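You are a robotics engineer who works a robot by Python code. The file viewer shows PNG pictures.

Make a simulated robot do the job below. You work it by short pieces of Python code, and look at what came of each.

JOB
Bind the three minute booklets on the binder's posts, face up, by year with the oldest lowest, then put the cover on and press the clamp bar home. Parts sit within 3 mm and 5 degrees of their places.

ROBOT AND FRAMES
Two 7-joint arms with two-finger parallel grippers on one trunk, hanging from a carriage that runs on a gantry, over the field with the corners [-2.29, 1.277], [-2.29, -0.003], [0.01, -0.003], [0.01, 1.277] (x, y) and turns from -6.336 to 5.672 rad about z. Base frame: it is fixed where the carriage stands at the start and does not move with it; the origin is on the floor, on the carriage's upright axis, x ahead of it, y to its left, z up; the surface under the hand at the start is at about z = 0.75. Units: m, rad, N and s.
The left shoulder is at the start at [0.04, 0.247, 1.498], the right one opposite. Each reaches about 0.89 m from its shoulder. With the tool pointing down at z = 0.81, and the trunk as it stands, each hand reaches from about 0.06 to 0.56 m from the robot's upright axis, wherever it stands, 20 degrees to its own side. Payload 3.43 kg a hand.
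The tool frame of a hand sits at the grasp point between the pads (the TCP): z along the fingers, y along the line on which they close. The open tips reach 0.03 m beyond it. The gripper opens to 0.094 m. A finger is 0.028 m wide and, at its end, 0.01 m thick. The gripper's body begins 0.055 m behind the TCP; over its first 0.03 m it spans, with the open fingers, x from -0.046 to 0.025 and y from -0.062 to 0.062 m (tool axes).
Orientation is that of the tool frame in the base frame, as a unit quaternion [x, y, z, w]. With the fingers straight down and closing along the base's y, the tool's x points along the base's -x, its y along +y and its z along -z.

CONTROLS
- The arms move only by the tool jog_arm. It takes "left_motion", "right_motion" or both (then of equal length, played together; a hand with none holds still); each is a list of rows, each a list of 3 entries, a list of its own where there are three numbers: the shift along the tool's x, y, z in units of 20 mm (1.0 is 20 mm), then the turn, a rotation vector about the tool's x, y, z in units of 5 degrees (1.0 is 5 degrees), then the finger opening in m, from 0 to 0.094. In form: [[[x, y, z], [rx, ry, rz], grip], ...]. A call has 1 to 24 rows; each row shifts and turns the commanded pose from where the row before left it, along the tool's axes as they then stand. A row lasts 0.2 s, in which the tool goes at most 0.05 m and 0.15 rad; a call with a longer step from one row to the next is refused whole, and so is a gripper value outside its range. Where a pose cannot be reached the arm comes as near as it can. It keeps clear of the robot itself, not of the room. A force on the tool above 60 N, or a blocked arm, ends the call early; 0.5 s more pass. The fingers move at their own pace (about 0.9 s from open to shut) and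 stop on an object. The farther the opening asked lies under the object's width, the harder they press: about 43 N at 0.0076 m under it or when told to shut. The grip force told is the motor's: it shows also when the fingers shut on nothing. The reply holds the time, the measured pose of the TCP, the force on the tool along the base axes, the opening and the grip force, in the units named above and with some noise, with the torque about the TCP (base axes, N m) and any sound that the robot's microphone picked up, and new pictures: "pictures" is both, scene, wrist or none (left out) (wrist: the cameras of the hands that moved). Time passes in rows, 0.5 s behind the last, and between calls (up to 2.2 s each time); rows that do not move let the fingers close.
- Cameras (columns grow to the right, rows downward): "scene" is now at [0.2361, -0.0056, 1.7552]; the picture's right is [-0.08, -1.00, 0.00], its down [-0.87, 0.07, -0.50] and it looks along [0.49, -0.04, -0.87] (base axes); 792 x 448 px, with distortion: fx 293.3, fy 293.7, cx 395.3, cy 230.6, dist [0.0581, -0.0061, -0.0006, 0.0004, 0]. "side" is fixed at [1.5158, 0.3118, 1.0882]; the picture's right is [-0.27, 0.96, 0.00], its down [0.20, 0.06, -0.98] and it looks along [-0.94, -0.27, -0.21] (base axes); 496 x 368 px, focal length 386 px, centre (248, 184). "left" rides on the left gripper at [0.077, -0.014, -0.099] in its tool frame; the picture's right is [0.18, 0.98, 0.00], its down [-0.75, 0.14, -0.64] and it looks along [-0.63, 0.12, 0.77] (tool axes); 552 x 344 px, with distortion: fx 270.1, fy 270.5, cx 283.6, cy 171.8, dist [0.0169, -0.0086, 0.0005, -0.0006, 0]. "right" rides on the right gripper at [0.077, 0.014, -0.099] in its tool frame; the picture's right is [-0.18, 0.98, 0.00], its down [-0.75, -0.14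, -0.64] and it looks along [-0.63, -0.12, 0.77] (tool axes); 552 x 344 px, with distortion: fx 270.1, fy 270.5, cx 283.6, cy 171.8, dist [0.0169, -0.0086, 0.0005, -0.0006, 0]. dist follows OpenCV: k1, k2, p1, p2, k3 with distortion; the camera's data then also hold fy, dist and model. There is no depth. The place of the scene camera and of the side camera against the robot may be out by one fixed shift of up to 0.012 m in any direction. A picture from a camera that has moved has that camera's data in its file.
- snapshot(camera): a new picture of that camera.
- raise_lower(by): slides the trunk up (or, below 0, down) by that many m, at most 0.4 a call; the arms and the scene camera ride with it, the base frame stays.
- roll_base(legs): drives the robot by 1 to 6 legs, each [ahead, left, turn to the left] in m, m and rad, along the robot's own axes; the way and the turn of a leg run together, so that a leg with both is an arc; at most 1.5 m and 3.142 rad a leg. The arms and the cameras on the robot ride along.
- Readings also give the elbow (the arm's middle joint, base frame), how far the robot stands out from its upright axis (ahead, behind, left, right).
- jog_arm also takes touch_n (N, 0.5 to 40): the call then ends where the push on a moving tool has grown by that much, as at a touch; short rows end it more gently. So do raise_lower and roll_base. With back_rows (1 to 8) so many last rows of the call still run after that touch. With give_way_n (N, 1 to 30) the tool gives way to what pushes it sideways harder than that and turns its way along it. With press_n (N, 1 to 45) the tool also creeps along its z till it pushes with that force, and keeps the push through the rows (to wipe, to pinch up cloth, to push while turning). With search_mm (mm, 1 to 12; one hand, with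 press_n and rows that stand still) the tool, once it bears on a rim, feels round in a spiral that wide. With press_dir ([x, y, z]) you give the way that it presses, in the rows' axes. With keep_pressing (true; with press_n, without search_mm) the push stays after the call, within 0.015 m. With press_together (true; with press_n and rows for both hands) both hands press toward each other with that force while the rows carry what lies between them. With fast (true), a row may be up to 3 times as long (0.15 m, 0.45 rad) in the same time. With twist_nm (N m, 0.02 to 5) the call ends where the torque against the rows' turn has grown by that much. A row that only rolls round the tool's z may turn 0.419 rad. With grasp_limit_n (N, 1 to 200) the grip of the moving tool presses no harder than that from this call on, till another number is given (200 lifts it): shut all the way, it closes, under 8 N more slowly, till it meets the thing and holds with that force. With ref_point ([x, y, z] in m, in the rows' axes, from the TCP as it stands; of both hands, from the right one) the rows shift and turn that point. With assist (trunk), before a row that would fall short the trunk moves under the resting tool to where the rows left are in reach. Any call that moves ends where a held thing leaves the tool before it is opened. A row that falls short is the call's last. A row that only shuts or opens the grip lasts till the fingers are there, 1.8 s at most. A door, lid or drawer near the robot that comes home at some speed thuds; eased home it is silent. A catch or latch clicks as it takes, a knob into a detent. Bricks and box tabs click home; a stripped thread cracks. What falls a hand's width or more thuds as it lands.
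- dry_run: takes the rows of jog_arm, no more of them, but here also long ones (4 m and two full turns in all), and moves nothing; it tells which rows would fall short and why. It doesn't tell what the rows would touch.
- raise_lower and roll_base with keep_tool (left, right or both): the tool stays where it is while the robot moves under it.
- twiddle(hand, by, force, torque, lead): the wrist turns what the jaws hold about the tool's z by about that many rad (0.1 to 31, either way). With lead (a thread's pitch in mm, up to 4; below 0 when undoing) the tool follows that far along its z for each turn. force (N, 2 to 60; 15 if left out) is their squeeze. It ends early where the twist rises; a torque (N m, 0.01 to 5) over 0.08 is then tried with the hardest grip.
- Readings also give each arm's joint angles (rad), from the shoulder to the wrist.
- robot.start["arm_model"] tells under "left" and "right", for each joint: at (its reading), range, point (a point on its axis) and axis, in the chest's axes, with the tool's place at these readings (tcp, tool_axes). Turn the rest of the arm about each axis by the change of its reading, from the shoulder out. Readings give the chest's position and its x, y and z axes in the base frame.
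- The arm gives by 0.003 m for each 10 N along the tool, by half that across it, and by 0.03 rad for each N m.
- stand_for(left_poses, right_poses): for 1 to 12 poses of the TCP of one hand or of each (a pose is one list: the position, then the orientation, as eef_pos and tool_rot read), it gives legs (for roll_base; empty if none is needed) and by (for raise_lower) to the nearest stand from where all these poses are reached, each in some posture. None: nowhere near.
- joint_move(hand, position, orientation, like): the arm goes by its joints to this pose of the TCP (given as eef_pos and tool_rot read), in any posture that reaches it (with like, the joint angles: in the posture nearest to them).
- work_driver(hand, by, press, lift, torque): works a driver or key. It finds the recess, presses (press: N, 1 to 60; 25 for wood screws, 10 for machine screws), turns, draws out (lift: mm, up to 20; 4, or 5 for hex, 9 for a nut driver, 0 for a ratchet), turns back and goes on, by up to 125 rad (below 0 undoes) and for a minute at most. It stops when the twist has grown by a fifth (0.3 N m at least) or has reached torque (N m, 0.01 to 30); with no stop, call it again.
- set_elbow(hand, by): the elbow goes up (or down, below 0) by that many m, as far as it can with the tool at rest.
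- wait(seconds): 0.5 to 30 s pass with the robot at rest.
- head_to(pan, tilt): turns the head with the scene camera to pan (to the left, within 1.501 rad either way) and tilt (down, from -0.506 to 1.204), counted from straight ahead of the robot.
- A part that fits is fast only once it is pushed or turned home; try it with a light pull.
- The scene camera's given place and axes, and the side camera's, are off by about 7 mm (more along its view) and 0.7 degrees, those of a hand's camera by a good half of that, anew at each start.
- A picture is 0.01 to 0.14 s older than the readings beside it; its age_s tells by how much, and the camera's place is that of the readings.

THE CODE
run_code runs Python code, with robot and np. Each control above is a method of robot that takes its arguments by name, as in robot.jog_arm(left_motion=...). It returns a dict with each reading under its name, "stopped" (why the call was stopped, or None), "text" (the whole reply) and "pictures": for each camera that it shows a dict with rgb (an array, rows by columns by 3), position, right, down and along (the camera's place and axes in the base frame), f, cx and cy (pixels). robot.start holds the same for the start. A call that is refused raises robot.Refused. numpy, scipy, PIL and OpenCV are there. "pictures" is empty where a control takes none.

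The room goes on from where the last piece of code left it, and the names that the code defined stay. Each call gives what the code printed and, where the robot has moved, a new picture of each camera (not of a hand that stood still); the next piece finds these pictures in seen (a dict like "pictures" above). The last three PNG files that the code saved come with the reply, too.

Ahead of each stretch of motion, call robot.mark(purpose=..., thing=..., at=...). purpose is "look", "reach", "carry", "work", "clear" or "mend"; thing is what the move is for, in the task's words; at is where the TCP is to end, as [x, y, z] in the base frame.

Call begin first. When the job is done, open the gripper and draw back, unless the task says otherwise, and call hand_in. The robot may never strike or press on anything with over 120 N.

Request:
begin()

```text
The code runs in /workdir/runs/start0.
time_s: 0.0
left_eef_pos: [0.421, 0.1936, 1.0013]
left_tool_rot: [0.0, 1.0, -0.001, -0.001]
left_contact_force: [-0.3, 0.5, -0.3]
left_ft_torque: [0.01, 0.03, -0.02]
left_width: 0.0944
left_gripper_force: 0.0
left_joint angles: [-0.019, 0.023, -0.173, 1.77, 0.105, -1.747, 0.07]
left_elbow: [0.0655, 0.2497, 1.1615]
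right_eef_pos: [0.5708, -0.2171, 1.0509]
right_tool_rot: [0.0, 1.0, 0.0, -0.001]
right_contact_force: [0.1, 1.2, -0.9]
right_ft_torque: [0.01, -0.01, 0.0]
right_width: 0.0942
right_gripper_force: 0.1
right_joint angles: [0.433, -0.021, -0.052, 1.325, 0.017, -1.759, 0.04]
right_elbow: [0.213, -0.2383, 1.2031]
trunk travel left (down, up): [-0.651, 0.13]
robot x, y, heading: [0.0007, -0.0026, -0.001]
stands out: [0.617, 0.094, 0.307, 0.305]
chest position: [0.0004, 0.0007, 1.4988]
chest axes: [[1.0, 0.0, 0.0], [0.0, 1.0, 0.0], [0.0, 0.0, 1.0]]
head pan, tilt: [-0.08, 1.051]
at 0 s; pictures: scene, right, left, side
```

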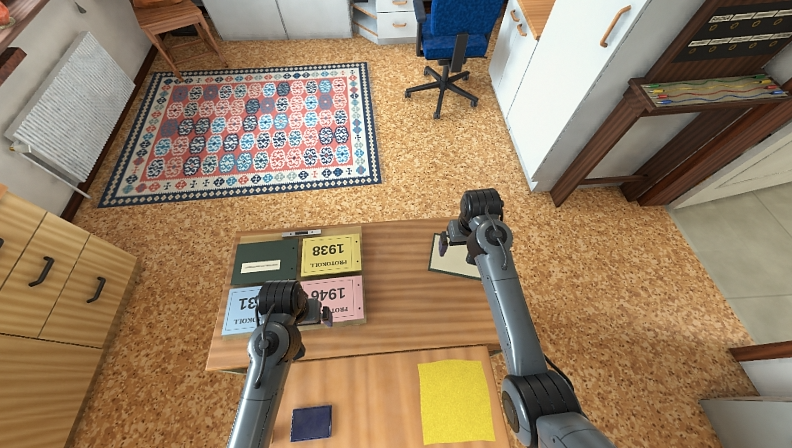

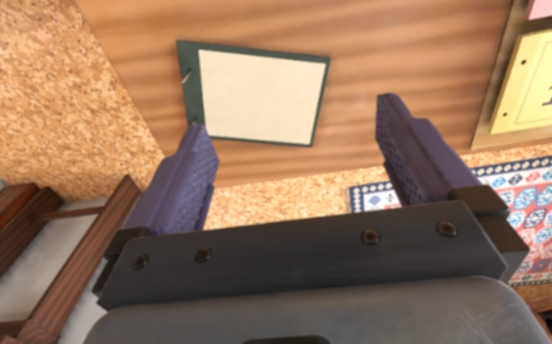

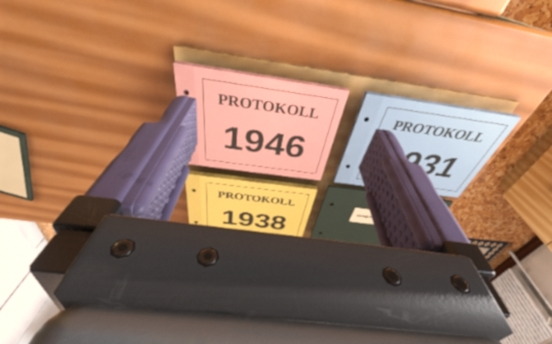

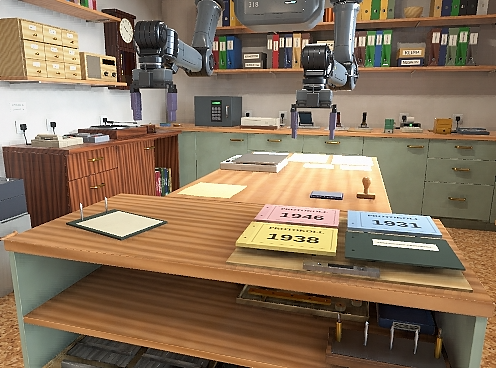

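```python
import numpy as np, cv2
from PIL import Image
print(robot.start.keys())
P=robot.start['pictures']
for k,v in P.items():
    print(k,{a:(b if a!='rgb' else b.shape) for a,b in v.items()})
def crop(p,box,s,name):
    im=Image.fromarray(p['rgb']).crop(box); im=im.resize((im.width*s,im.height*s),Image.BICUBIC); im.save(name)
crop(P['side'],(210,180,490,310),5,'a.png')
crop(P['side'],(50,180,190,260),8,'b.png')
crop(P['scene'],(200,210,380,350),7,'c.png')
print(robot.start['arm_model'])
```

```text
dict_keys(['stopped', 'text', 'time_s', 'left_eef_pos', 'left_tool_rot', 'left_contact_force', 'left_ft_torque', 'left_width', 'left_gripper_force', 'left_joint angles', 'left_elbow', 'right_eef_pos', 'right_tool_rot', 'right_contact_force', 'right_ft_torque', 'right_width', 'right_gripper_force', 'right_joint angles', 'right_elbow', 'trunk travel left (down, up)', 'robot x, y, heading', 'stands out', 'chest position', 'chest axes', 'head pan, tilt', 'pictures', 'arm_model'])
scene {'position': array([ 0.2361, -0.0056,  1.7552]), 'right': array([-0.0793, -0.9968,  0.    ]), 'down': array([-0.8654,  0.0689, -0.4964]), 'along': array([ 0.4948, -0.0394, -0.8681]), 'f': 293.3, 'cx': 395.3, 'cy': 230.6, 'fy': 293.7, 'dist': array([ 0.0581, -0.0061, -0.0006,  0.0004,  0.    ]), 'model': 'radial', 'age_s': 0.024, 'rgb': (448, 792, 3)}
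right {'position': array([ 0.4935, -0.2035,  1.1507]), 'right': array([0.1839, 0.9829, 0.001 ]), 'down': array([ 0.7538, -0.1417,  0.6417]), 'along': array([ 0.6309, -0.1172, -0.767 ]), 'f': 270.1, 'cx': 283.6, 'cy': 171.8, 'fy': 270.5, 'dist': array([ 0.0169, -0.0086,  0.0005, -0.0006,  0.    ]), 'model': 'radial', 'age_s': 0.021, 'rgb': (344, 552, 3)}
left {'position': array([0.3433, 0.181 , 1.1016]), 'right': array([-0.1852,  0.9827,  0.0013]), 'down': array([0.7536, 0.1412, 0.642 ]), 'along': array([ 0.6308,  0.1199, -0.7667]), 'f': 270.1, 'cx': 283.6, 'cy': 171.8, 'fy': 270.5, 'dist': array([ 0.0169, -0.0086,  0.0005, -0.0006,  0.    ]), 'model': 'radial', 'age_s': 0.026, 'rgb': (344, 552, 3)}
side {'position': array([1.5158, 0.3118, 1.0882]), 'right': array([-0.2717,  0.9624,  0.    ]), 'down': array([ 0.2032,  0.0574, -0.9775]), 'along': array([-0.9407, -0.2656, -0.2112]), 'f': 385.5, 'cx': 248.0, 'cy': 184.0, 'age_s': 0.03, 'rgb': (368, 496, 3)}
{'left': {'at': [-0.01937, 0.02199, -0.17209, 1.76924, 0.10437, -1.74725, 0.06981], 'range': [[-1.15192, 2.96706], [-0.40143, 2.56563], [-2.56563, 2.56563], [0.03491, 2.51327], [-1.46608, 1.46608], [-2.00713, 2.00713], [-3.00197, 3.00197]], 'point': [[0.04, 0.1732, 0.0], [0.04, 0.2462, 0.0], [0.038, 0.2484, -0.1016], [0.0642, 0.2482, -0.3394], [0.3441, 0.1991, -0.3207], [0.4209, 0.1938, -0.307], [0.4209, 0.1938, -0.362]], 'axis': [[0.0, -1.0, 0.0], [0.9998, 0.0, -0.0194], [0.0194, -0.0219, 0.9996], [-0.1717, -0.985, -0.0183], [-0.1751, 0.0123, 0.9845], [-0.0698, -0.9976, 0.0], [0.0, 0.0, 1.0]], 'slides': [False, False, False, False, False, False, False], 'tcp': [0.4209, 0.1938, -0.497], 'tool_axes': [[-1.0, 0.0, 0.0], [0.0, 1.0, 0.0], [0.0, 0.0, -1.0]]}, 'right': {'at': [0.43284, -0.02077, -0.05219, 1.32558, 0.0171, -1.75894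, 0.03927], 'range': [[-1.15192, 2.96706], [-0.40143, 2.56563], [-2.56563, 2.56563], [0.03491, 2.51327], [-1.46608, 1.46608], [-2.00713, 2.00713], [-3.00197, 3.00197]], 'point': [[0.04, -0.1732, 0.0], [0.04, -0.2462, 0.0], [0.0826, -0.2441, -0.0922], [0.2104, -0.2375, -0.2943], [0.4938, -0.2215, -0.2722], [0.5706, -0.2185, -0.2576], [0.5706, -0.2185, -0.3126]], 'axis': [[0.0, -1.0, 0.0], [-0.9078, 0.0, -0.4194], [0.4193, 0.0207, -0.9076], [0.0561, -0.9984, 0.0031], [0.1868, 0.0074, -0.9824], [0.0393, -0.9992, -0.0001], [0.0, 0.0001, -1.0]], 'slides': [False, False, False, False, False, False, False], 'tcp': [0.5706, -0.2185, -0.4476], 'tool_axes': [[-1.0, 0.0, 0.0], [0.0, 1.0, 0.0001], [0.0, 0.0001, -1.0]]}}
at 0 s; pictures: a.png, b.png, c.png
```

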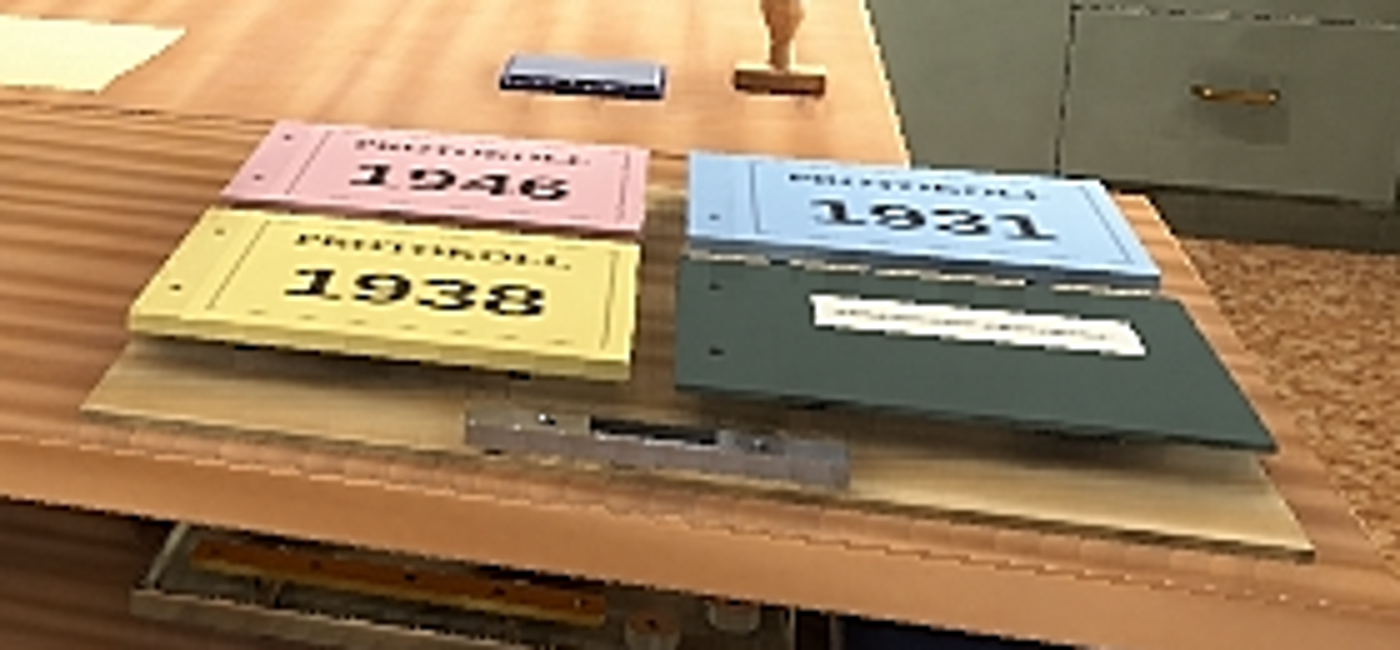

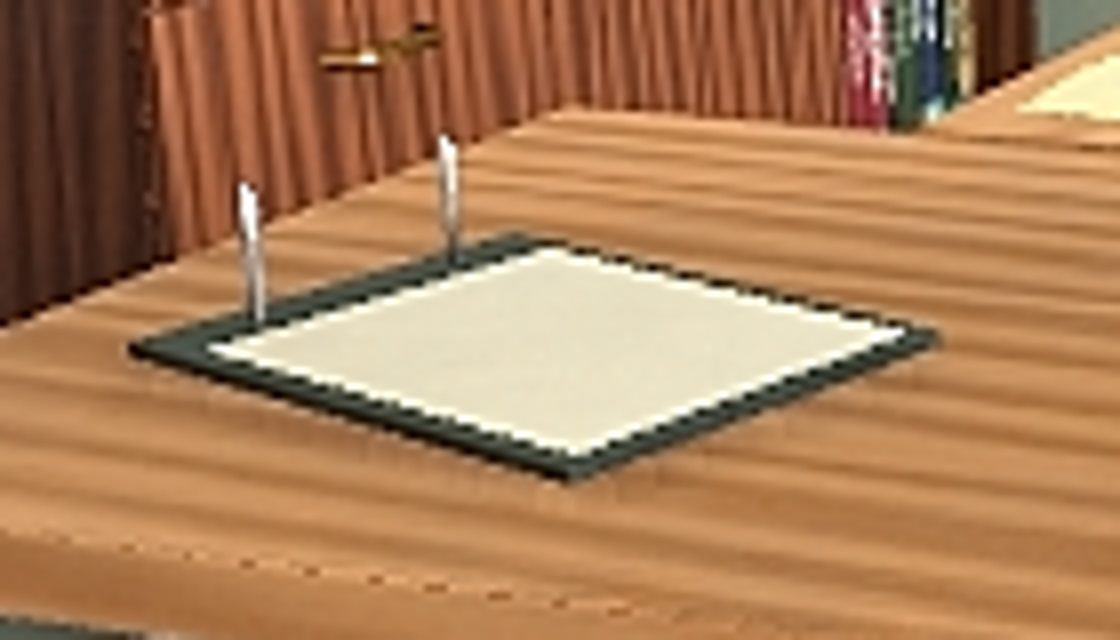

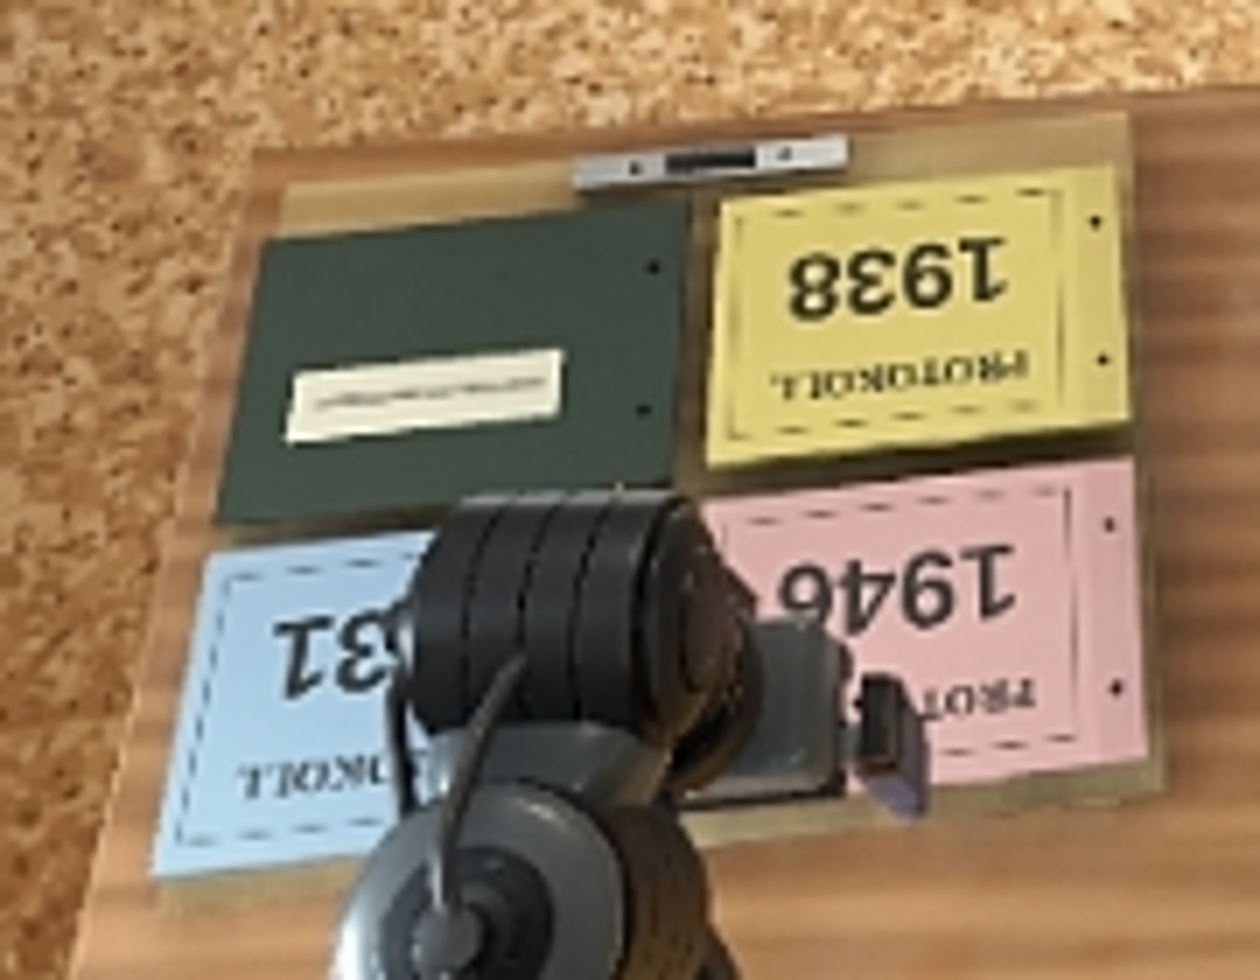

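```python
from scipy.spatial.transform import Rotation as Rot
from scipy.optimize import least_squares
np.set_printoptions(precision=4,suppress=True,linewidth=160)
def snap(cam,n=1):
    ims=[];ps=[]
    for i in range(n):
        r=robot.snapshot(camera=cam); p=r['pictures'][cam]; ims.append(p['rgb'].astype(float)); ps.append(p)
    q=dict(ps[-1]); q['rgbf']=np.mean(ims,0); q['rgb']=np.clip(q['rgbf']+.5,0,255).astype(np.uint8)
    for k in ['position','right','down','along']: q[k]=np.mean([p[k] for p in ps],0)
    q['r']=r
    return q
r=robot.snapshot(camera='side'); print(r['text']); print(r.keys())
S0={c:snap(c,6) for c in ['scene','side','left','right']}
print(S0['right']['r']['text'])
crop(S0['left'],(0,0,552,344),3,'a.png')
crop(S0['right'],(0,0,552,344),3,'b.png')
crop(S0['side'],(0,150,496,368),3,'c.png')
```

```text
taken
dict_keys(['stopped', 'text', 'taken', 'pictures'])
taken
at 0 s; pictures: a.png, b.png, c.png
```

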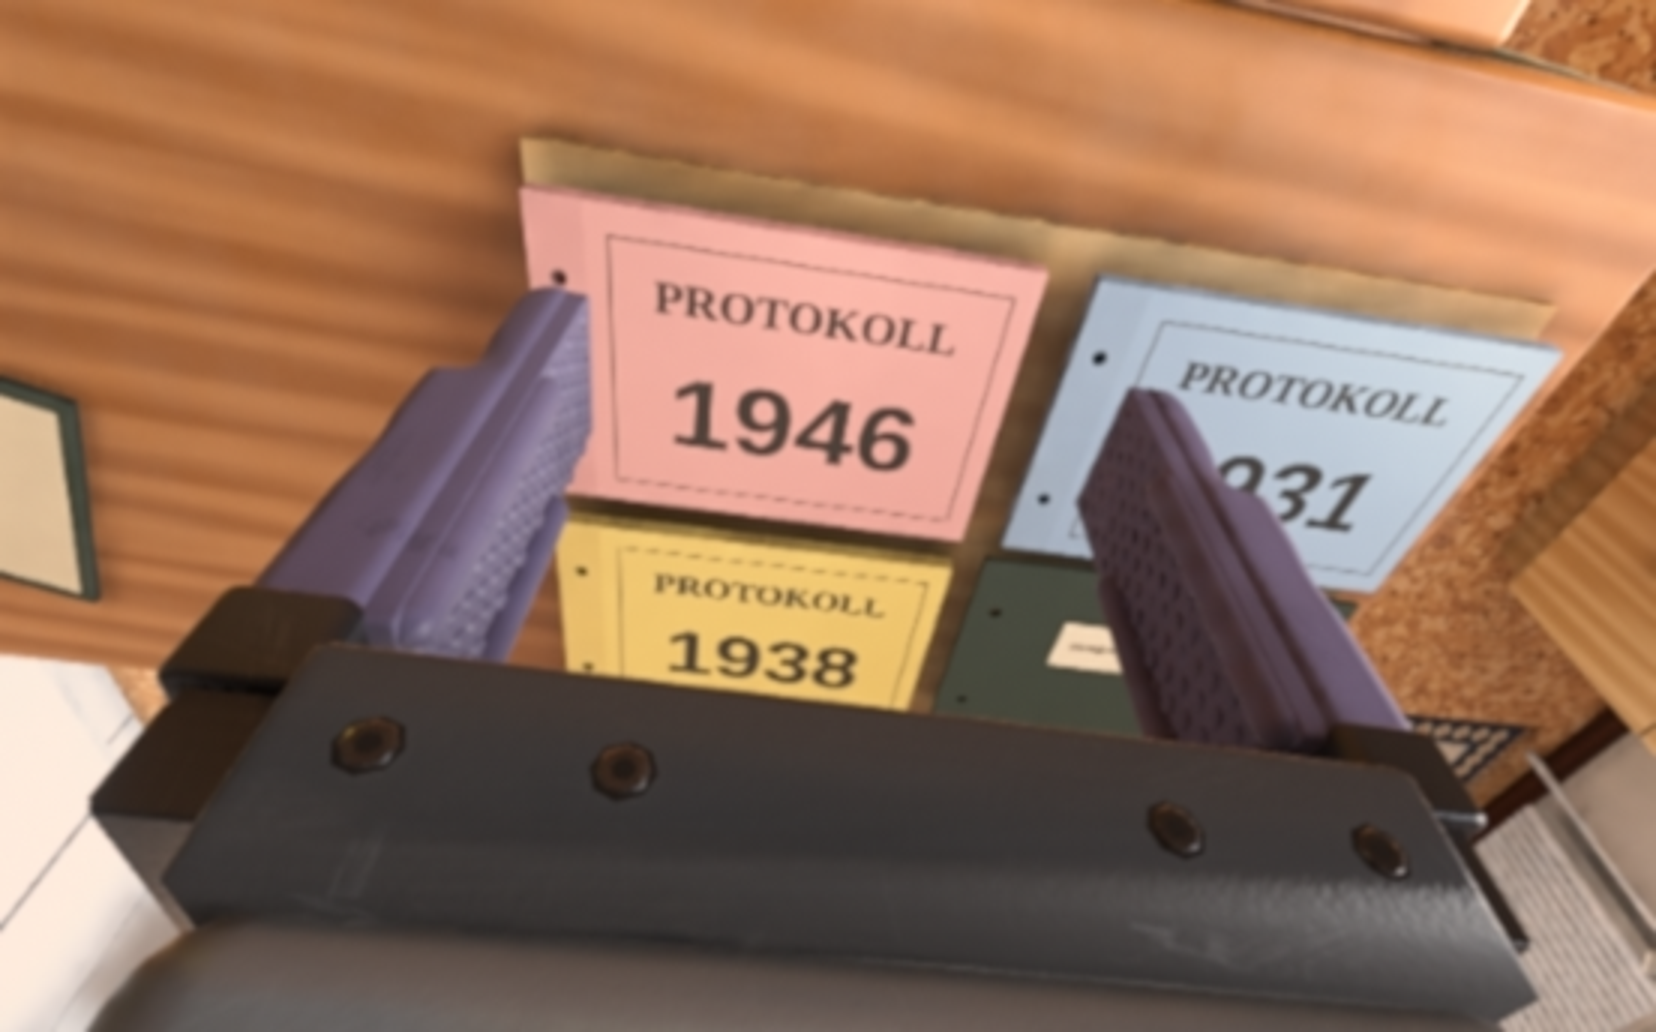

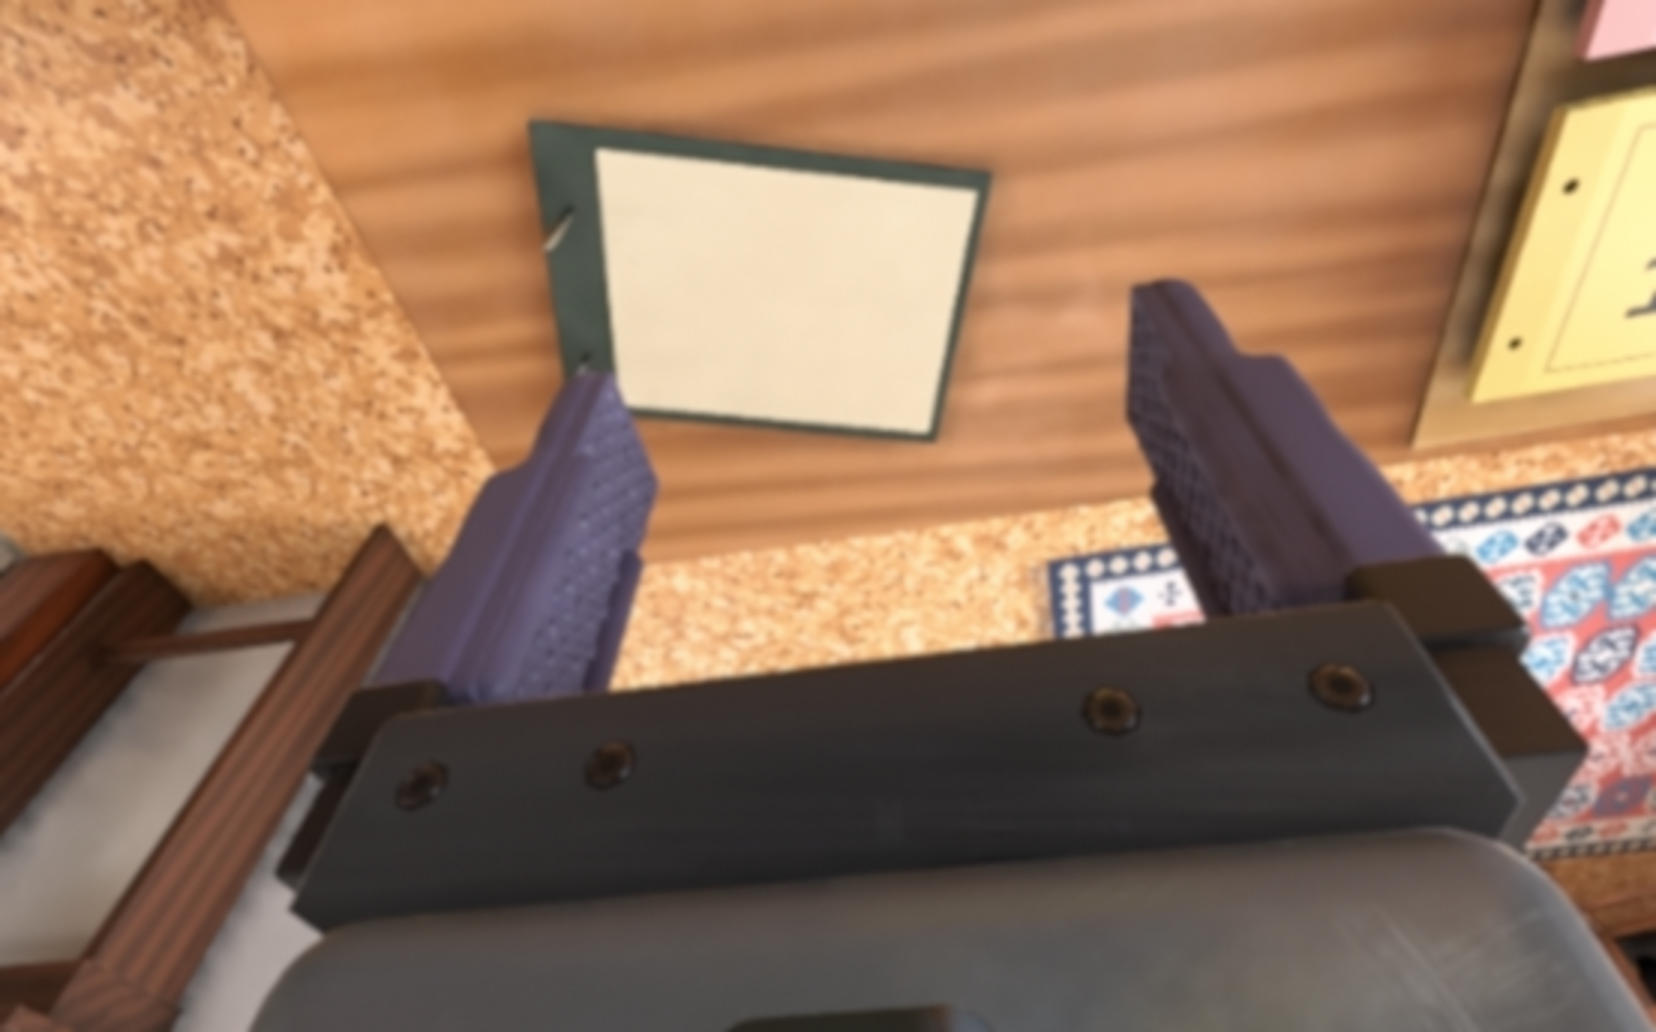

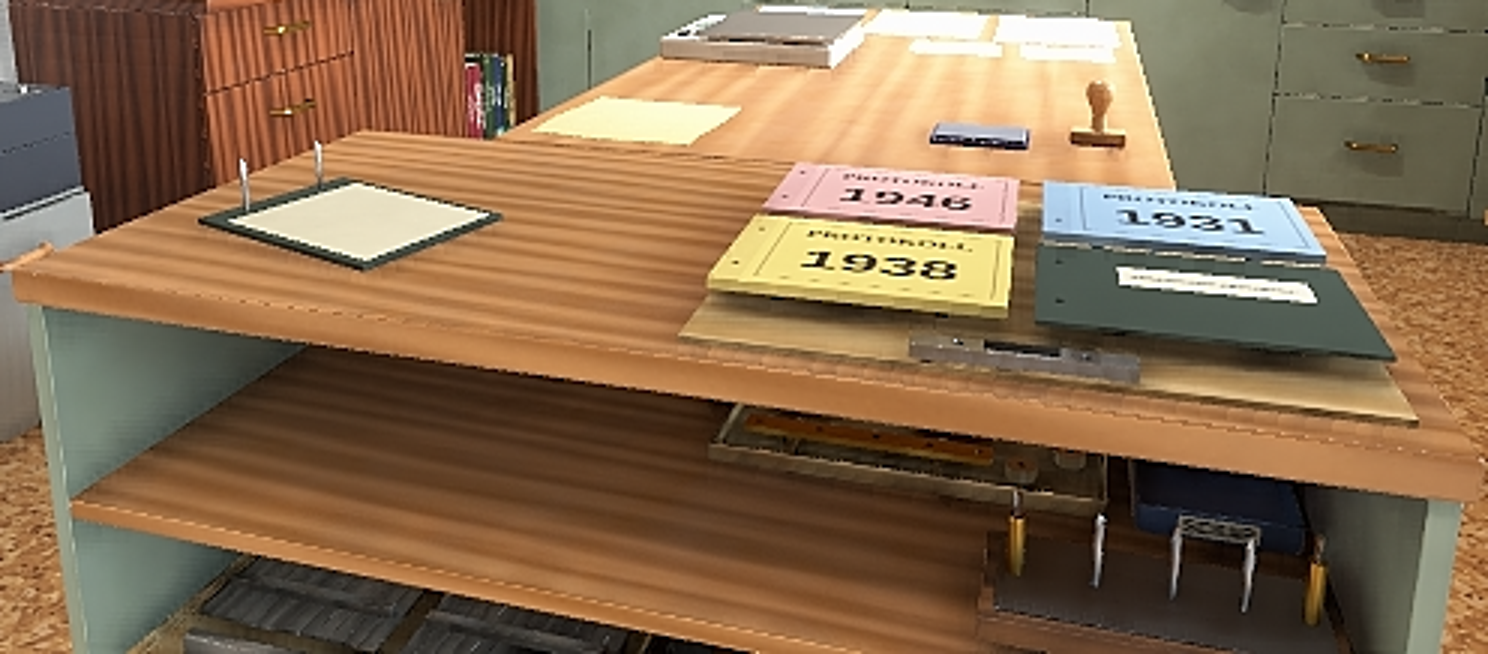

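```python
from PIL import ImageDraw
def zoom(p,box,s,name=None,pts=None,step=10,gamma=1.0,lines=None):
    a=p['rgb'] if gamma==1 else (255*(p['rgb']/255.)**gamma).astype(np.uint8)
    im=Image.fromarray(a).crop(box); im=im.resize((im.width*s,im.height*s),Image.BICUBIC)
    d=ImageDraw.Draw(im)
    for x in range((box[0]//step+1)*step,box[2],step):
        d.line([((x-box[0])*s,0),((x-box[0])*s,8)],fill='cyan'); d.text(((x-box[0])*s+2,8),str(x),fill='cyan')
    for y in range((box[1]//step+1)*step,box[3],step):
        d.line([(0,(y-box[1])*s),(8,(y-box[1])*s)],fill='cyan'); d.text((10,(y-box[1])*s-4),str(y),fill='cyan')
    if pts is not None:
        for u,v in pts:
            x,y=(u-box[0])*s,(v-box[1])*s
            d.line([(x-5,y),(x+5,y)],fill='red'); d.line([(x,y-5),(x,y+5)],fill='red')
    if lines is not None:
        for L in lines:
            d.line([((u-box[0])*s,(v-box[1])*s) for u,v in L],fill='lime')
    if name: im.save(name)
    return im
def Rc(p):
    M=np.array([p['right'],p['down'],p['along']]).T
    U,_,Vt=np.linalg.svd(M); return U@Vt
def projc(p,Xc):
    x=Xc[...,0]/Xc[...,2]; y=Xc[...,1]/Xc[...,2]
    if 'dist' in p:
        k1,k2,p1,p2,k3=p['dist']; r2=x*x+y*y; f=1+k1*r2+k2*r2*r2+k3*r2**3
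        x,y=x*f+2*p1*x*y+p2*(r2+2*x*x), y*f+p1*(r2+2*y*y)+2*p2*x*y
    return np.stack([p['f']*x+p['cx'],p.get('fy',p['f'])*y+p['cy']],-1)
def proj(p,X): return projc(p,(np.asarray(X,float)-p['position'])@Rc(p))
def ray(p,uv):
    K=np.array([[p['f'],0,p['cx']],[0,p.get('fy',p['f']),p['cy']],[0,0,1]])
    n=cv2.undistortPointsIter(np.array(uv,float).reshape(-1,1,2),K,np.array(p.get('dist',np.zeros(5)),float),None,None,(3,50,1e-9)).reshape(2)
    d=Rc(p)@np.array([n[0],n[1],1]); return d/np.linalg.norm(d)
def onz(p,uv,z):
    d=ray(p,uv); return p['position']+d*(z-p['position'][2])/d[2]
def tri(obs):
    A=np.zeros((3,3));b=np.zeros(3)
    for p,uv in obs:
        d=ray(p,uv);M=np.eye(3)-np.outer(d,d);A+=M;b+=M@p['position']
    X=np.linalg.solve(A,b)
    return X,[np.round(proj(p,X)-uv,1) for p,uv in obs]
zoom(S0['side'],(215,195,365,285),10,'a.png',gamma=0.7)
zoom(S0['side'],(335,200,485,300),10,'b.png',gamma=0.7)
zoom(S0['scene'],(215,220,375,345),9,'c.png')
```

```text
at 0 s; pictures: a.png, b.png, c.png
```

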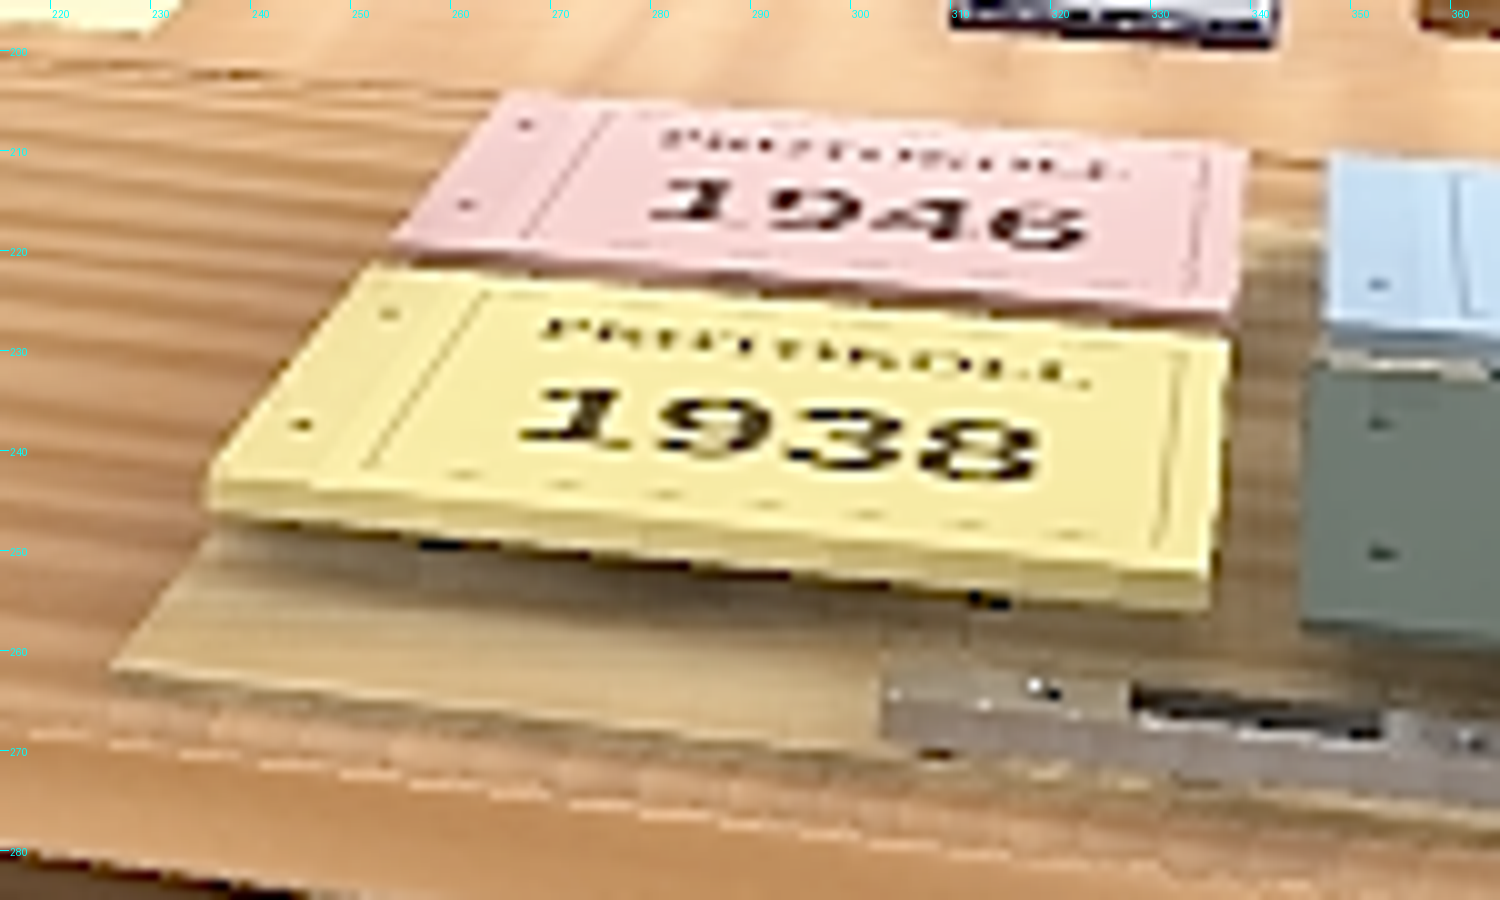

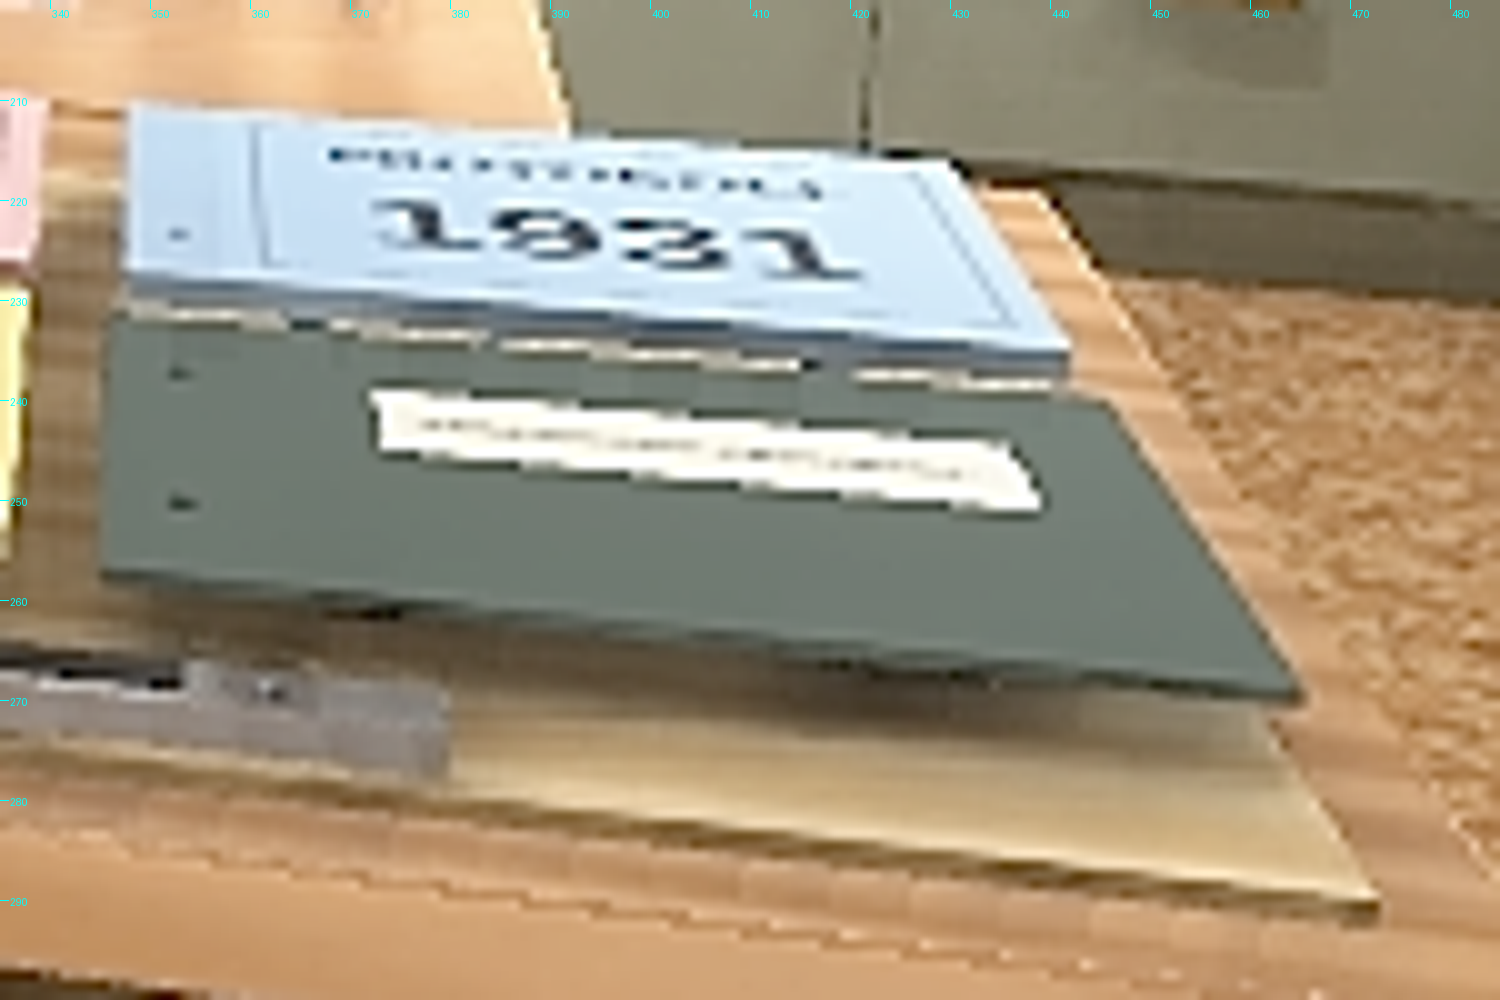

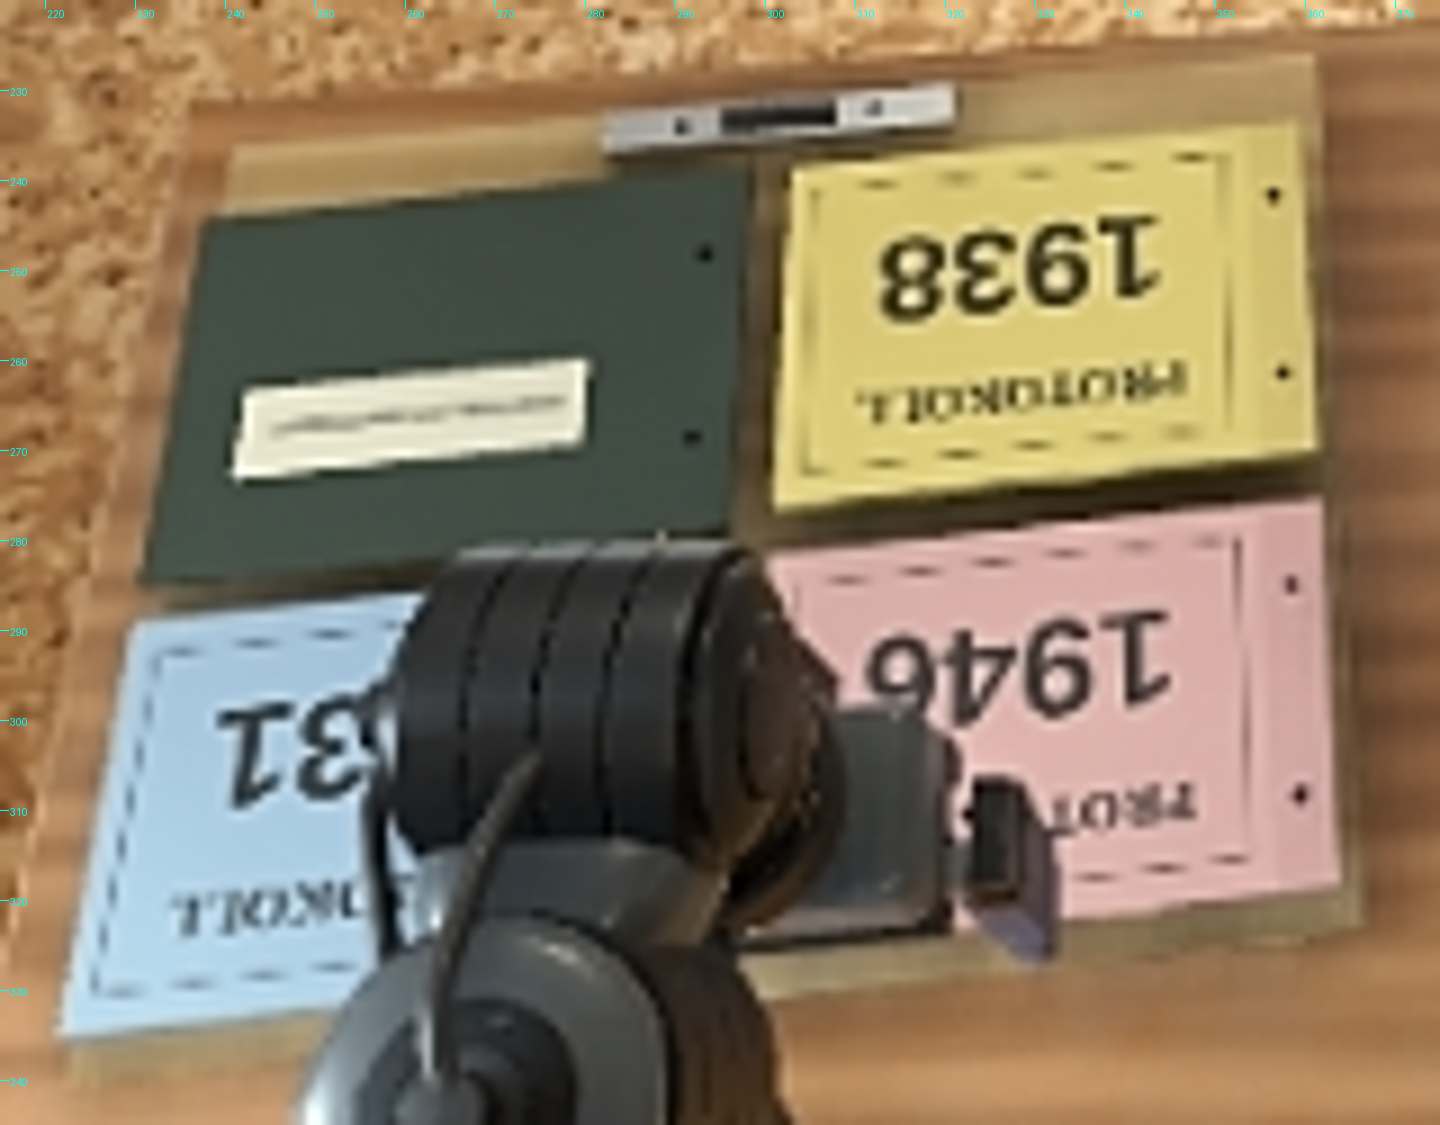

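```python
OBS={}
def add(cam,org,s,d):
    for k,(u,v) in d.items(): OBS.setdefault(k,{})[cam]=np.array([org[0]+u/s,org[1]+v/s])
add('scene',(215,220),9,dict(YFR=(1298,122),YFL=(793,168),YNL=(773,510),YNR=(1318,448),YhF=(1273,195),YhN=(1283,372),PFR=(1321,496),PNR=(1341,881),PhF=(1291,584),PhN=(1300,795),BFL=(133,622),BNL=(58,1038),CFR=(754,168),CFL=(207,219),CNL=(139,586),ChF=(705,253),ChN=(692,437),DFR=(1314,54),DFL=(236,147),DNR=(1363,921),DNL=(67,1088),barL=(683,126),barR=(874,107)))
add('side',(215,195),10,dict(PNR=(505,90),PNL=(1250,148),PFL=(1236,313),PFR=(392,243),PhN=(525,124),PhF=(465,204),YNR=(370,263),YNL=(1233,338),YFL=(1210,572),YFR=(208,476),YhN=(390,313),YhF=(302,424),DFR=(110,665),barR=(1045,690)))
add('side',(335,200),10,dict(BNR=(127,103),BNL=(948,160),BFL=(1070,351),BFR=(125,270),BhF=(178,234),CNR=(110,318),CNL=(1110,400),CFL=(1305,692),CFR=(102,568),ChN=(180,373),ChF=(181,502),DFL=(1378,902),barL=(270,690)))
add('left',(0,0),3,dict(PNR=(520,189),PNL=(1049,272),PFL=(964,541),PhN=(559,276),BNR=(1100,279),BNL=(1563,352),BFL=(1378,592),BFR=(1003,547),BhN=(1099,357),BhF=(1043,498),YNL=(951,566),YhN=(581,571),YhF=(588,667),CNR=(987,562),ChN=(995,612),ChF=(961,699),DNR=(520,139),DNL=(1556,305),KNL=(77,401),KFL=(99,600)))
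add('right',(0,0),3,dict(YNR=(1562,106),YFR=(1475,402),YhN=(1570,186),YhF=(1514,343),PFR=(1588,58),DFR=(1413,446),KNR=(529,121),KNL=(992,172),KFL=(936,441),pNR=(595,149),pNL=(977,191),pFL=(930,433)))
for k,o in sorted(OBS.items()):
    if len(o)>1:
        X,e=tri([(S0[c],uv) for c,uv in o.items()]); print(k,X,list(o),e)
zoom(S0['side'],(55,190,175,250),12,'a.png')
zoom(S0['right'],(165,30,345,160),8,'b.png')
zoom(S0['scene'],(415,215,505,295),12,'c.png')
```

```text
BFL [0.5998 0.5144 0.7938] ['scene', 'side', 'left'] [array([1.1, 1.1]), array([ 2.6, -0.9]), array([-2.4,  1.1])]
BFR [0.6025 0.3055 0.7936] ['side', 'left'] [array([ 1.6, -0.4]), array([-2.5, -0.6])]
BNL [0.4546 0.509  0.7942] ['scene', 'side', 'left'] [array([1.1, 0.7]), array([ 1.1, -0.3]), array([-0.2,  1.6])]
BNR [0.4576 0.3008 0.7943] ['side', 'left'] [array([ 1. , -0.3]), array([-2.3, -0.5])]
BhF [0.5687 0.3163 0.7928] ['side', 'left'] [array([ 1.2, -0.3]), array([-2. , -0.5])]
CFL [0.7736 0.5212 0.7883] ['scene', 'side'] [array([1.5, 0.3]), array([ 2.7, -0.9])]
CFR [0.7804 0.3064 0.7896] ['scene', 'side'] [array([ 1.1, -0.1]), array([ 2. , -0.4])]
CNL [0.619  0.5177 0.7887] ['scene', 'side'] [array([1.4, 0.1]), array([ 1.8, -0.7])]
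CNR [0.6199 0.3031 0.7871] ['side', 'left'] [array([ 1.7, -0.4]), array([-2.5, -0.6])]
ChF [0.7395 0.3231 0.7884] ['scene', 'side', 'left'] [array([1.1, 0.9]), array([3. , 0.1]), array([-1.6,  1.6])]
ChN [0.6597 0.321  0.7883] ['scene', 'side', 'left'] [array([1. , 0.8]), array([ 2.4, -0. ]), array([-1.6,  1.6])]
DFL [0.8174 0.5252 0.7692] ['scene', 'side'] [array([1.7, 0.3]), array([ 3.3, -1. ])]
DFR [0.8258 0.0736 0.7668] ['scene', 'side', 'right'] [array([2.1, 1. ]), array([1.4, 1.7]), array([4.3, 2.9])]
DNL [0.4468 0.526  0.7573] ['scene', 'left'] [array([-0.2,  0.5]), array([-0.8,  0.9])]
DNR [0.4609 0.0711 0.7605] ['scene', 'left'] [array([0.2, 0.8]), array([0.6, 2.5])]
KFL [ 0.7785 -0.2028  0.7505] ['left', 'right'] [array([-0.6, -1.6]), array([0.8, 1.4])]
KNL [ 0.6283 -0.1589  0.7501] ['left', 'right'] [array([-0.6, -1.1]), array([0.6, 1.1])]
PFL [0.6026 0.2849 0.7933] ['side', 'left'] [array([ 1.7, -0.3]), array([-2.6, -0.6])]
PFR [0.6148 0.0748 0.7928] ['scene', 'side', 'right'] [array([1.8, 0.4]), array([0.4, 1.2]), array([6.4, 0.7])]
PNL [0.4587 0.2801 0.7942] ['side', 'left'] [array([ 0.9, -0.2]), array([-2.2, -0.4])]
PNR [0.468  0.0749 0.7952] ['scene', 'side', 'left'] [array([0.5, 0.6]), array([2.2, 0.8]), array([-5. ,  2.5])]
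PhF [0.5815 0.0886 0.7976] ['scene', 'side'] [array([ 1.1, -0.4]), array([ 1.6, -0. ])]
PhN [0.4998 0.0883 0.795 ] ['scene', 'side', 'left'] [array([0.7, 0.6]), array([2.3, 0.7]), array([-4. ,  2.4])]
YFL [0.7759 0.2885 0.7954] ['scene', 'side'] [array([ 1.2, -0.1]), array([ 2.1, -0.3])]
YFR [0.7797 0.0798 0.7914] ['scene', 'side', 'right'] [array([1.9, 0.7]), array([1.2, 1.5]), array([4.3, 2.5])]
YNL [0.625  0.286  0.7935] ['scene', 'side', 'left'] [array([1. , 0.7]), array([2. , 0.1]), array([-1.3,  1.7])]
YNR [0.6334 0.074  0.7923] ['scene', 'side', 'right'] [array([2.2, 0.7]), array([0.4, 1.5]), array([8. , 1.7])]
YhF [0.7472 0.0925 0.7895] ['scene', 'side', 'left', 'right'] [array([1.5, 0.8]), array([1.8, 2.9]), array([-3.3,  0.8]), array([6.7, 1.8])]
YhN [0.6681 0.0905 0.7895] ['scene', 'side', 'left', 'right'] [array([1.3, 0.7]), array([1.3, 2.6]), array([-3.5,  1.3]), array([7.4, 0.5])]
barL [0.8078 0.3394 0.7804] ['scene', 'side'] [array([ 1.4, -0. ]), array([ 2.6, -0.5])]
barR [0.8106 0.2607 0.7817] ['scene', 'side'] [array([ 1.3, -0.1]), array([ 2.5, -0.3])]
at 0 s; pictures: a.png, b.png, c.png
```

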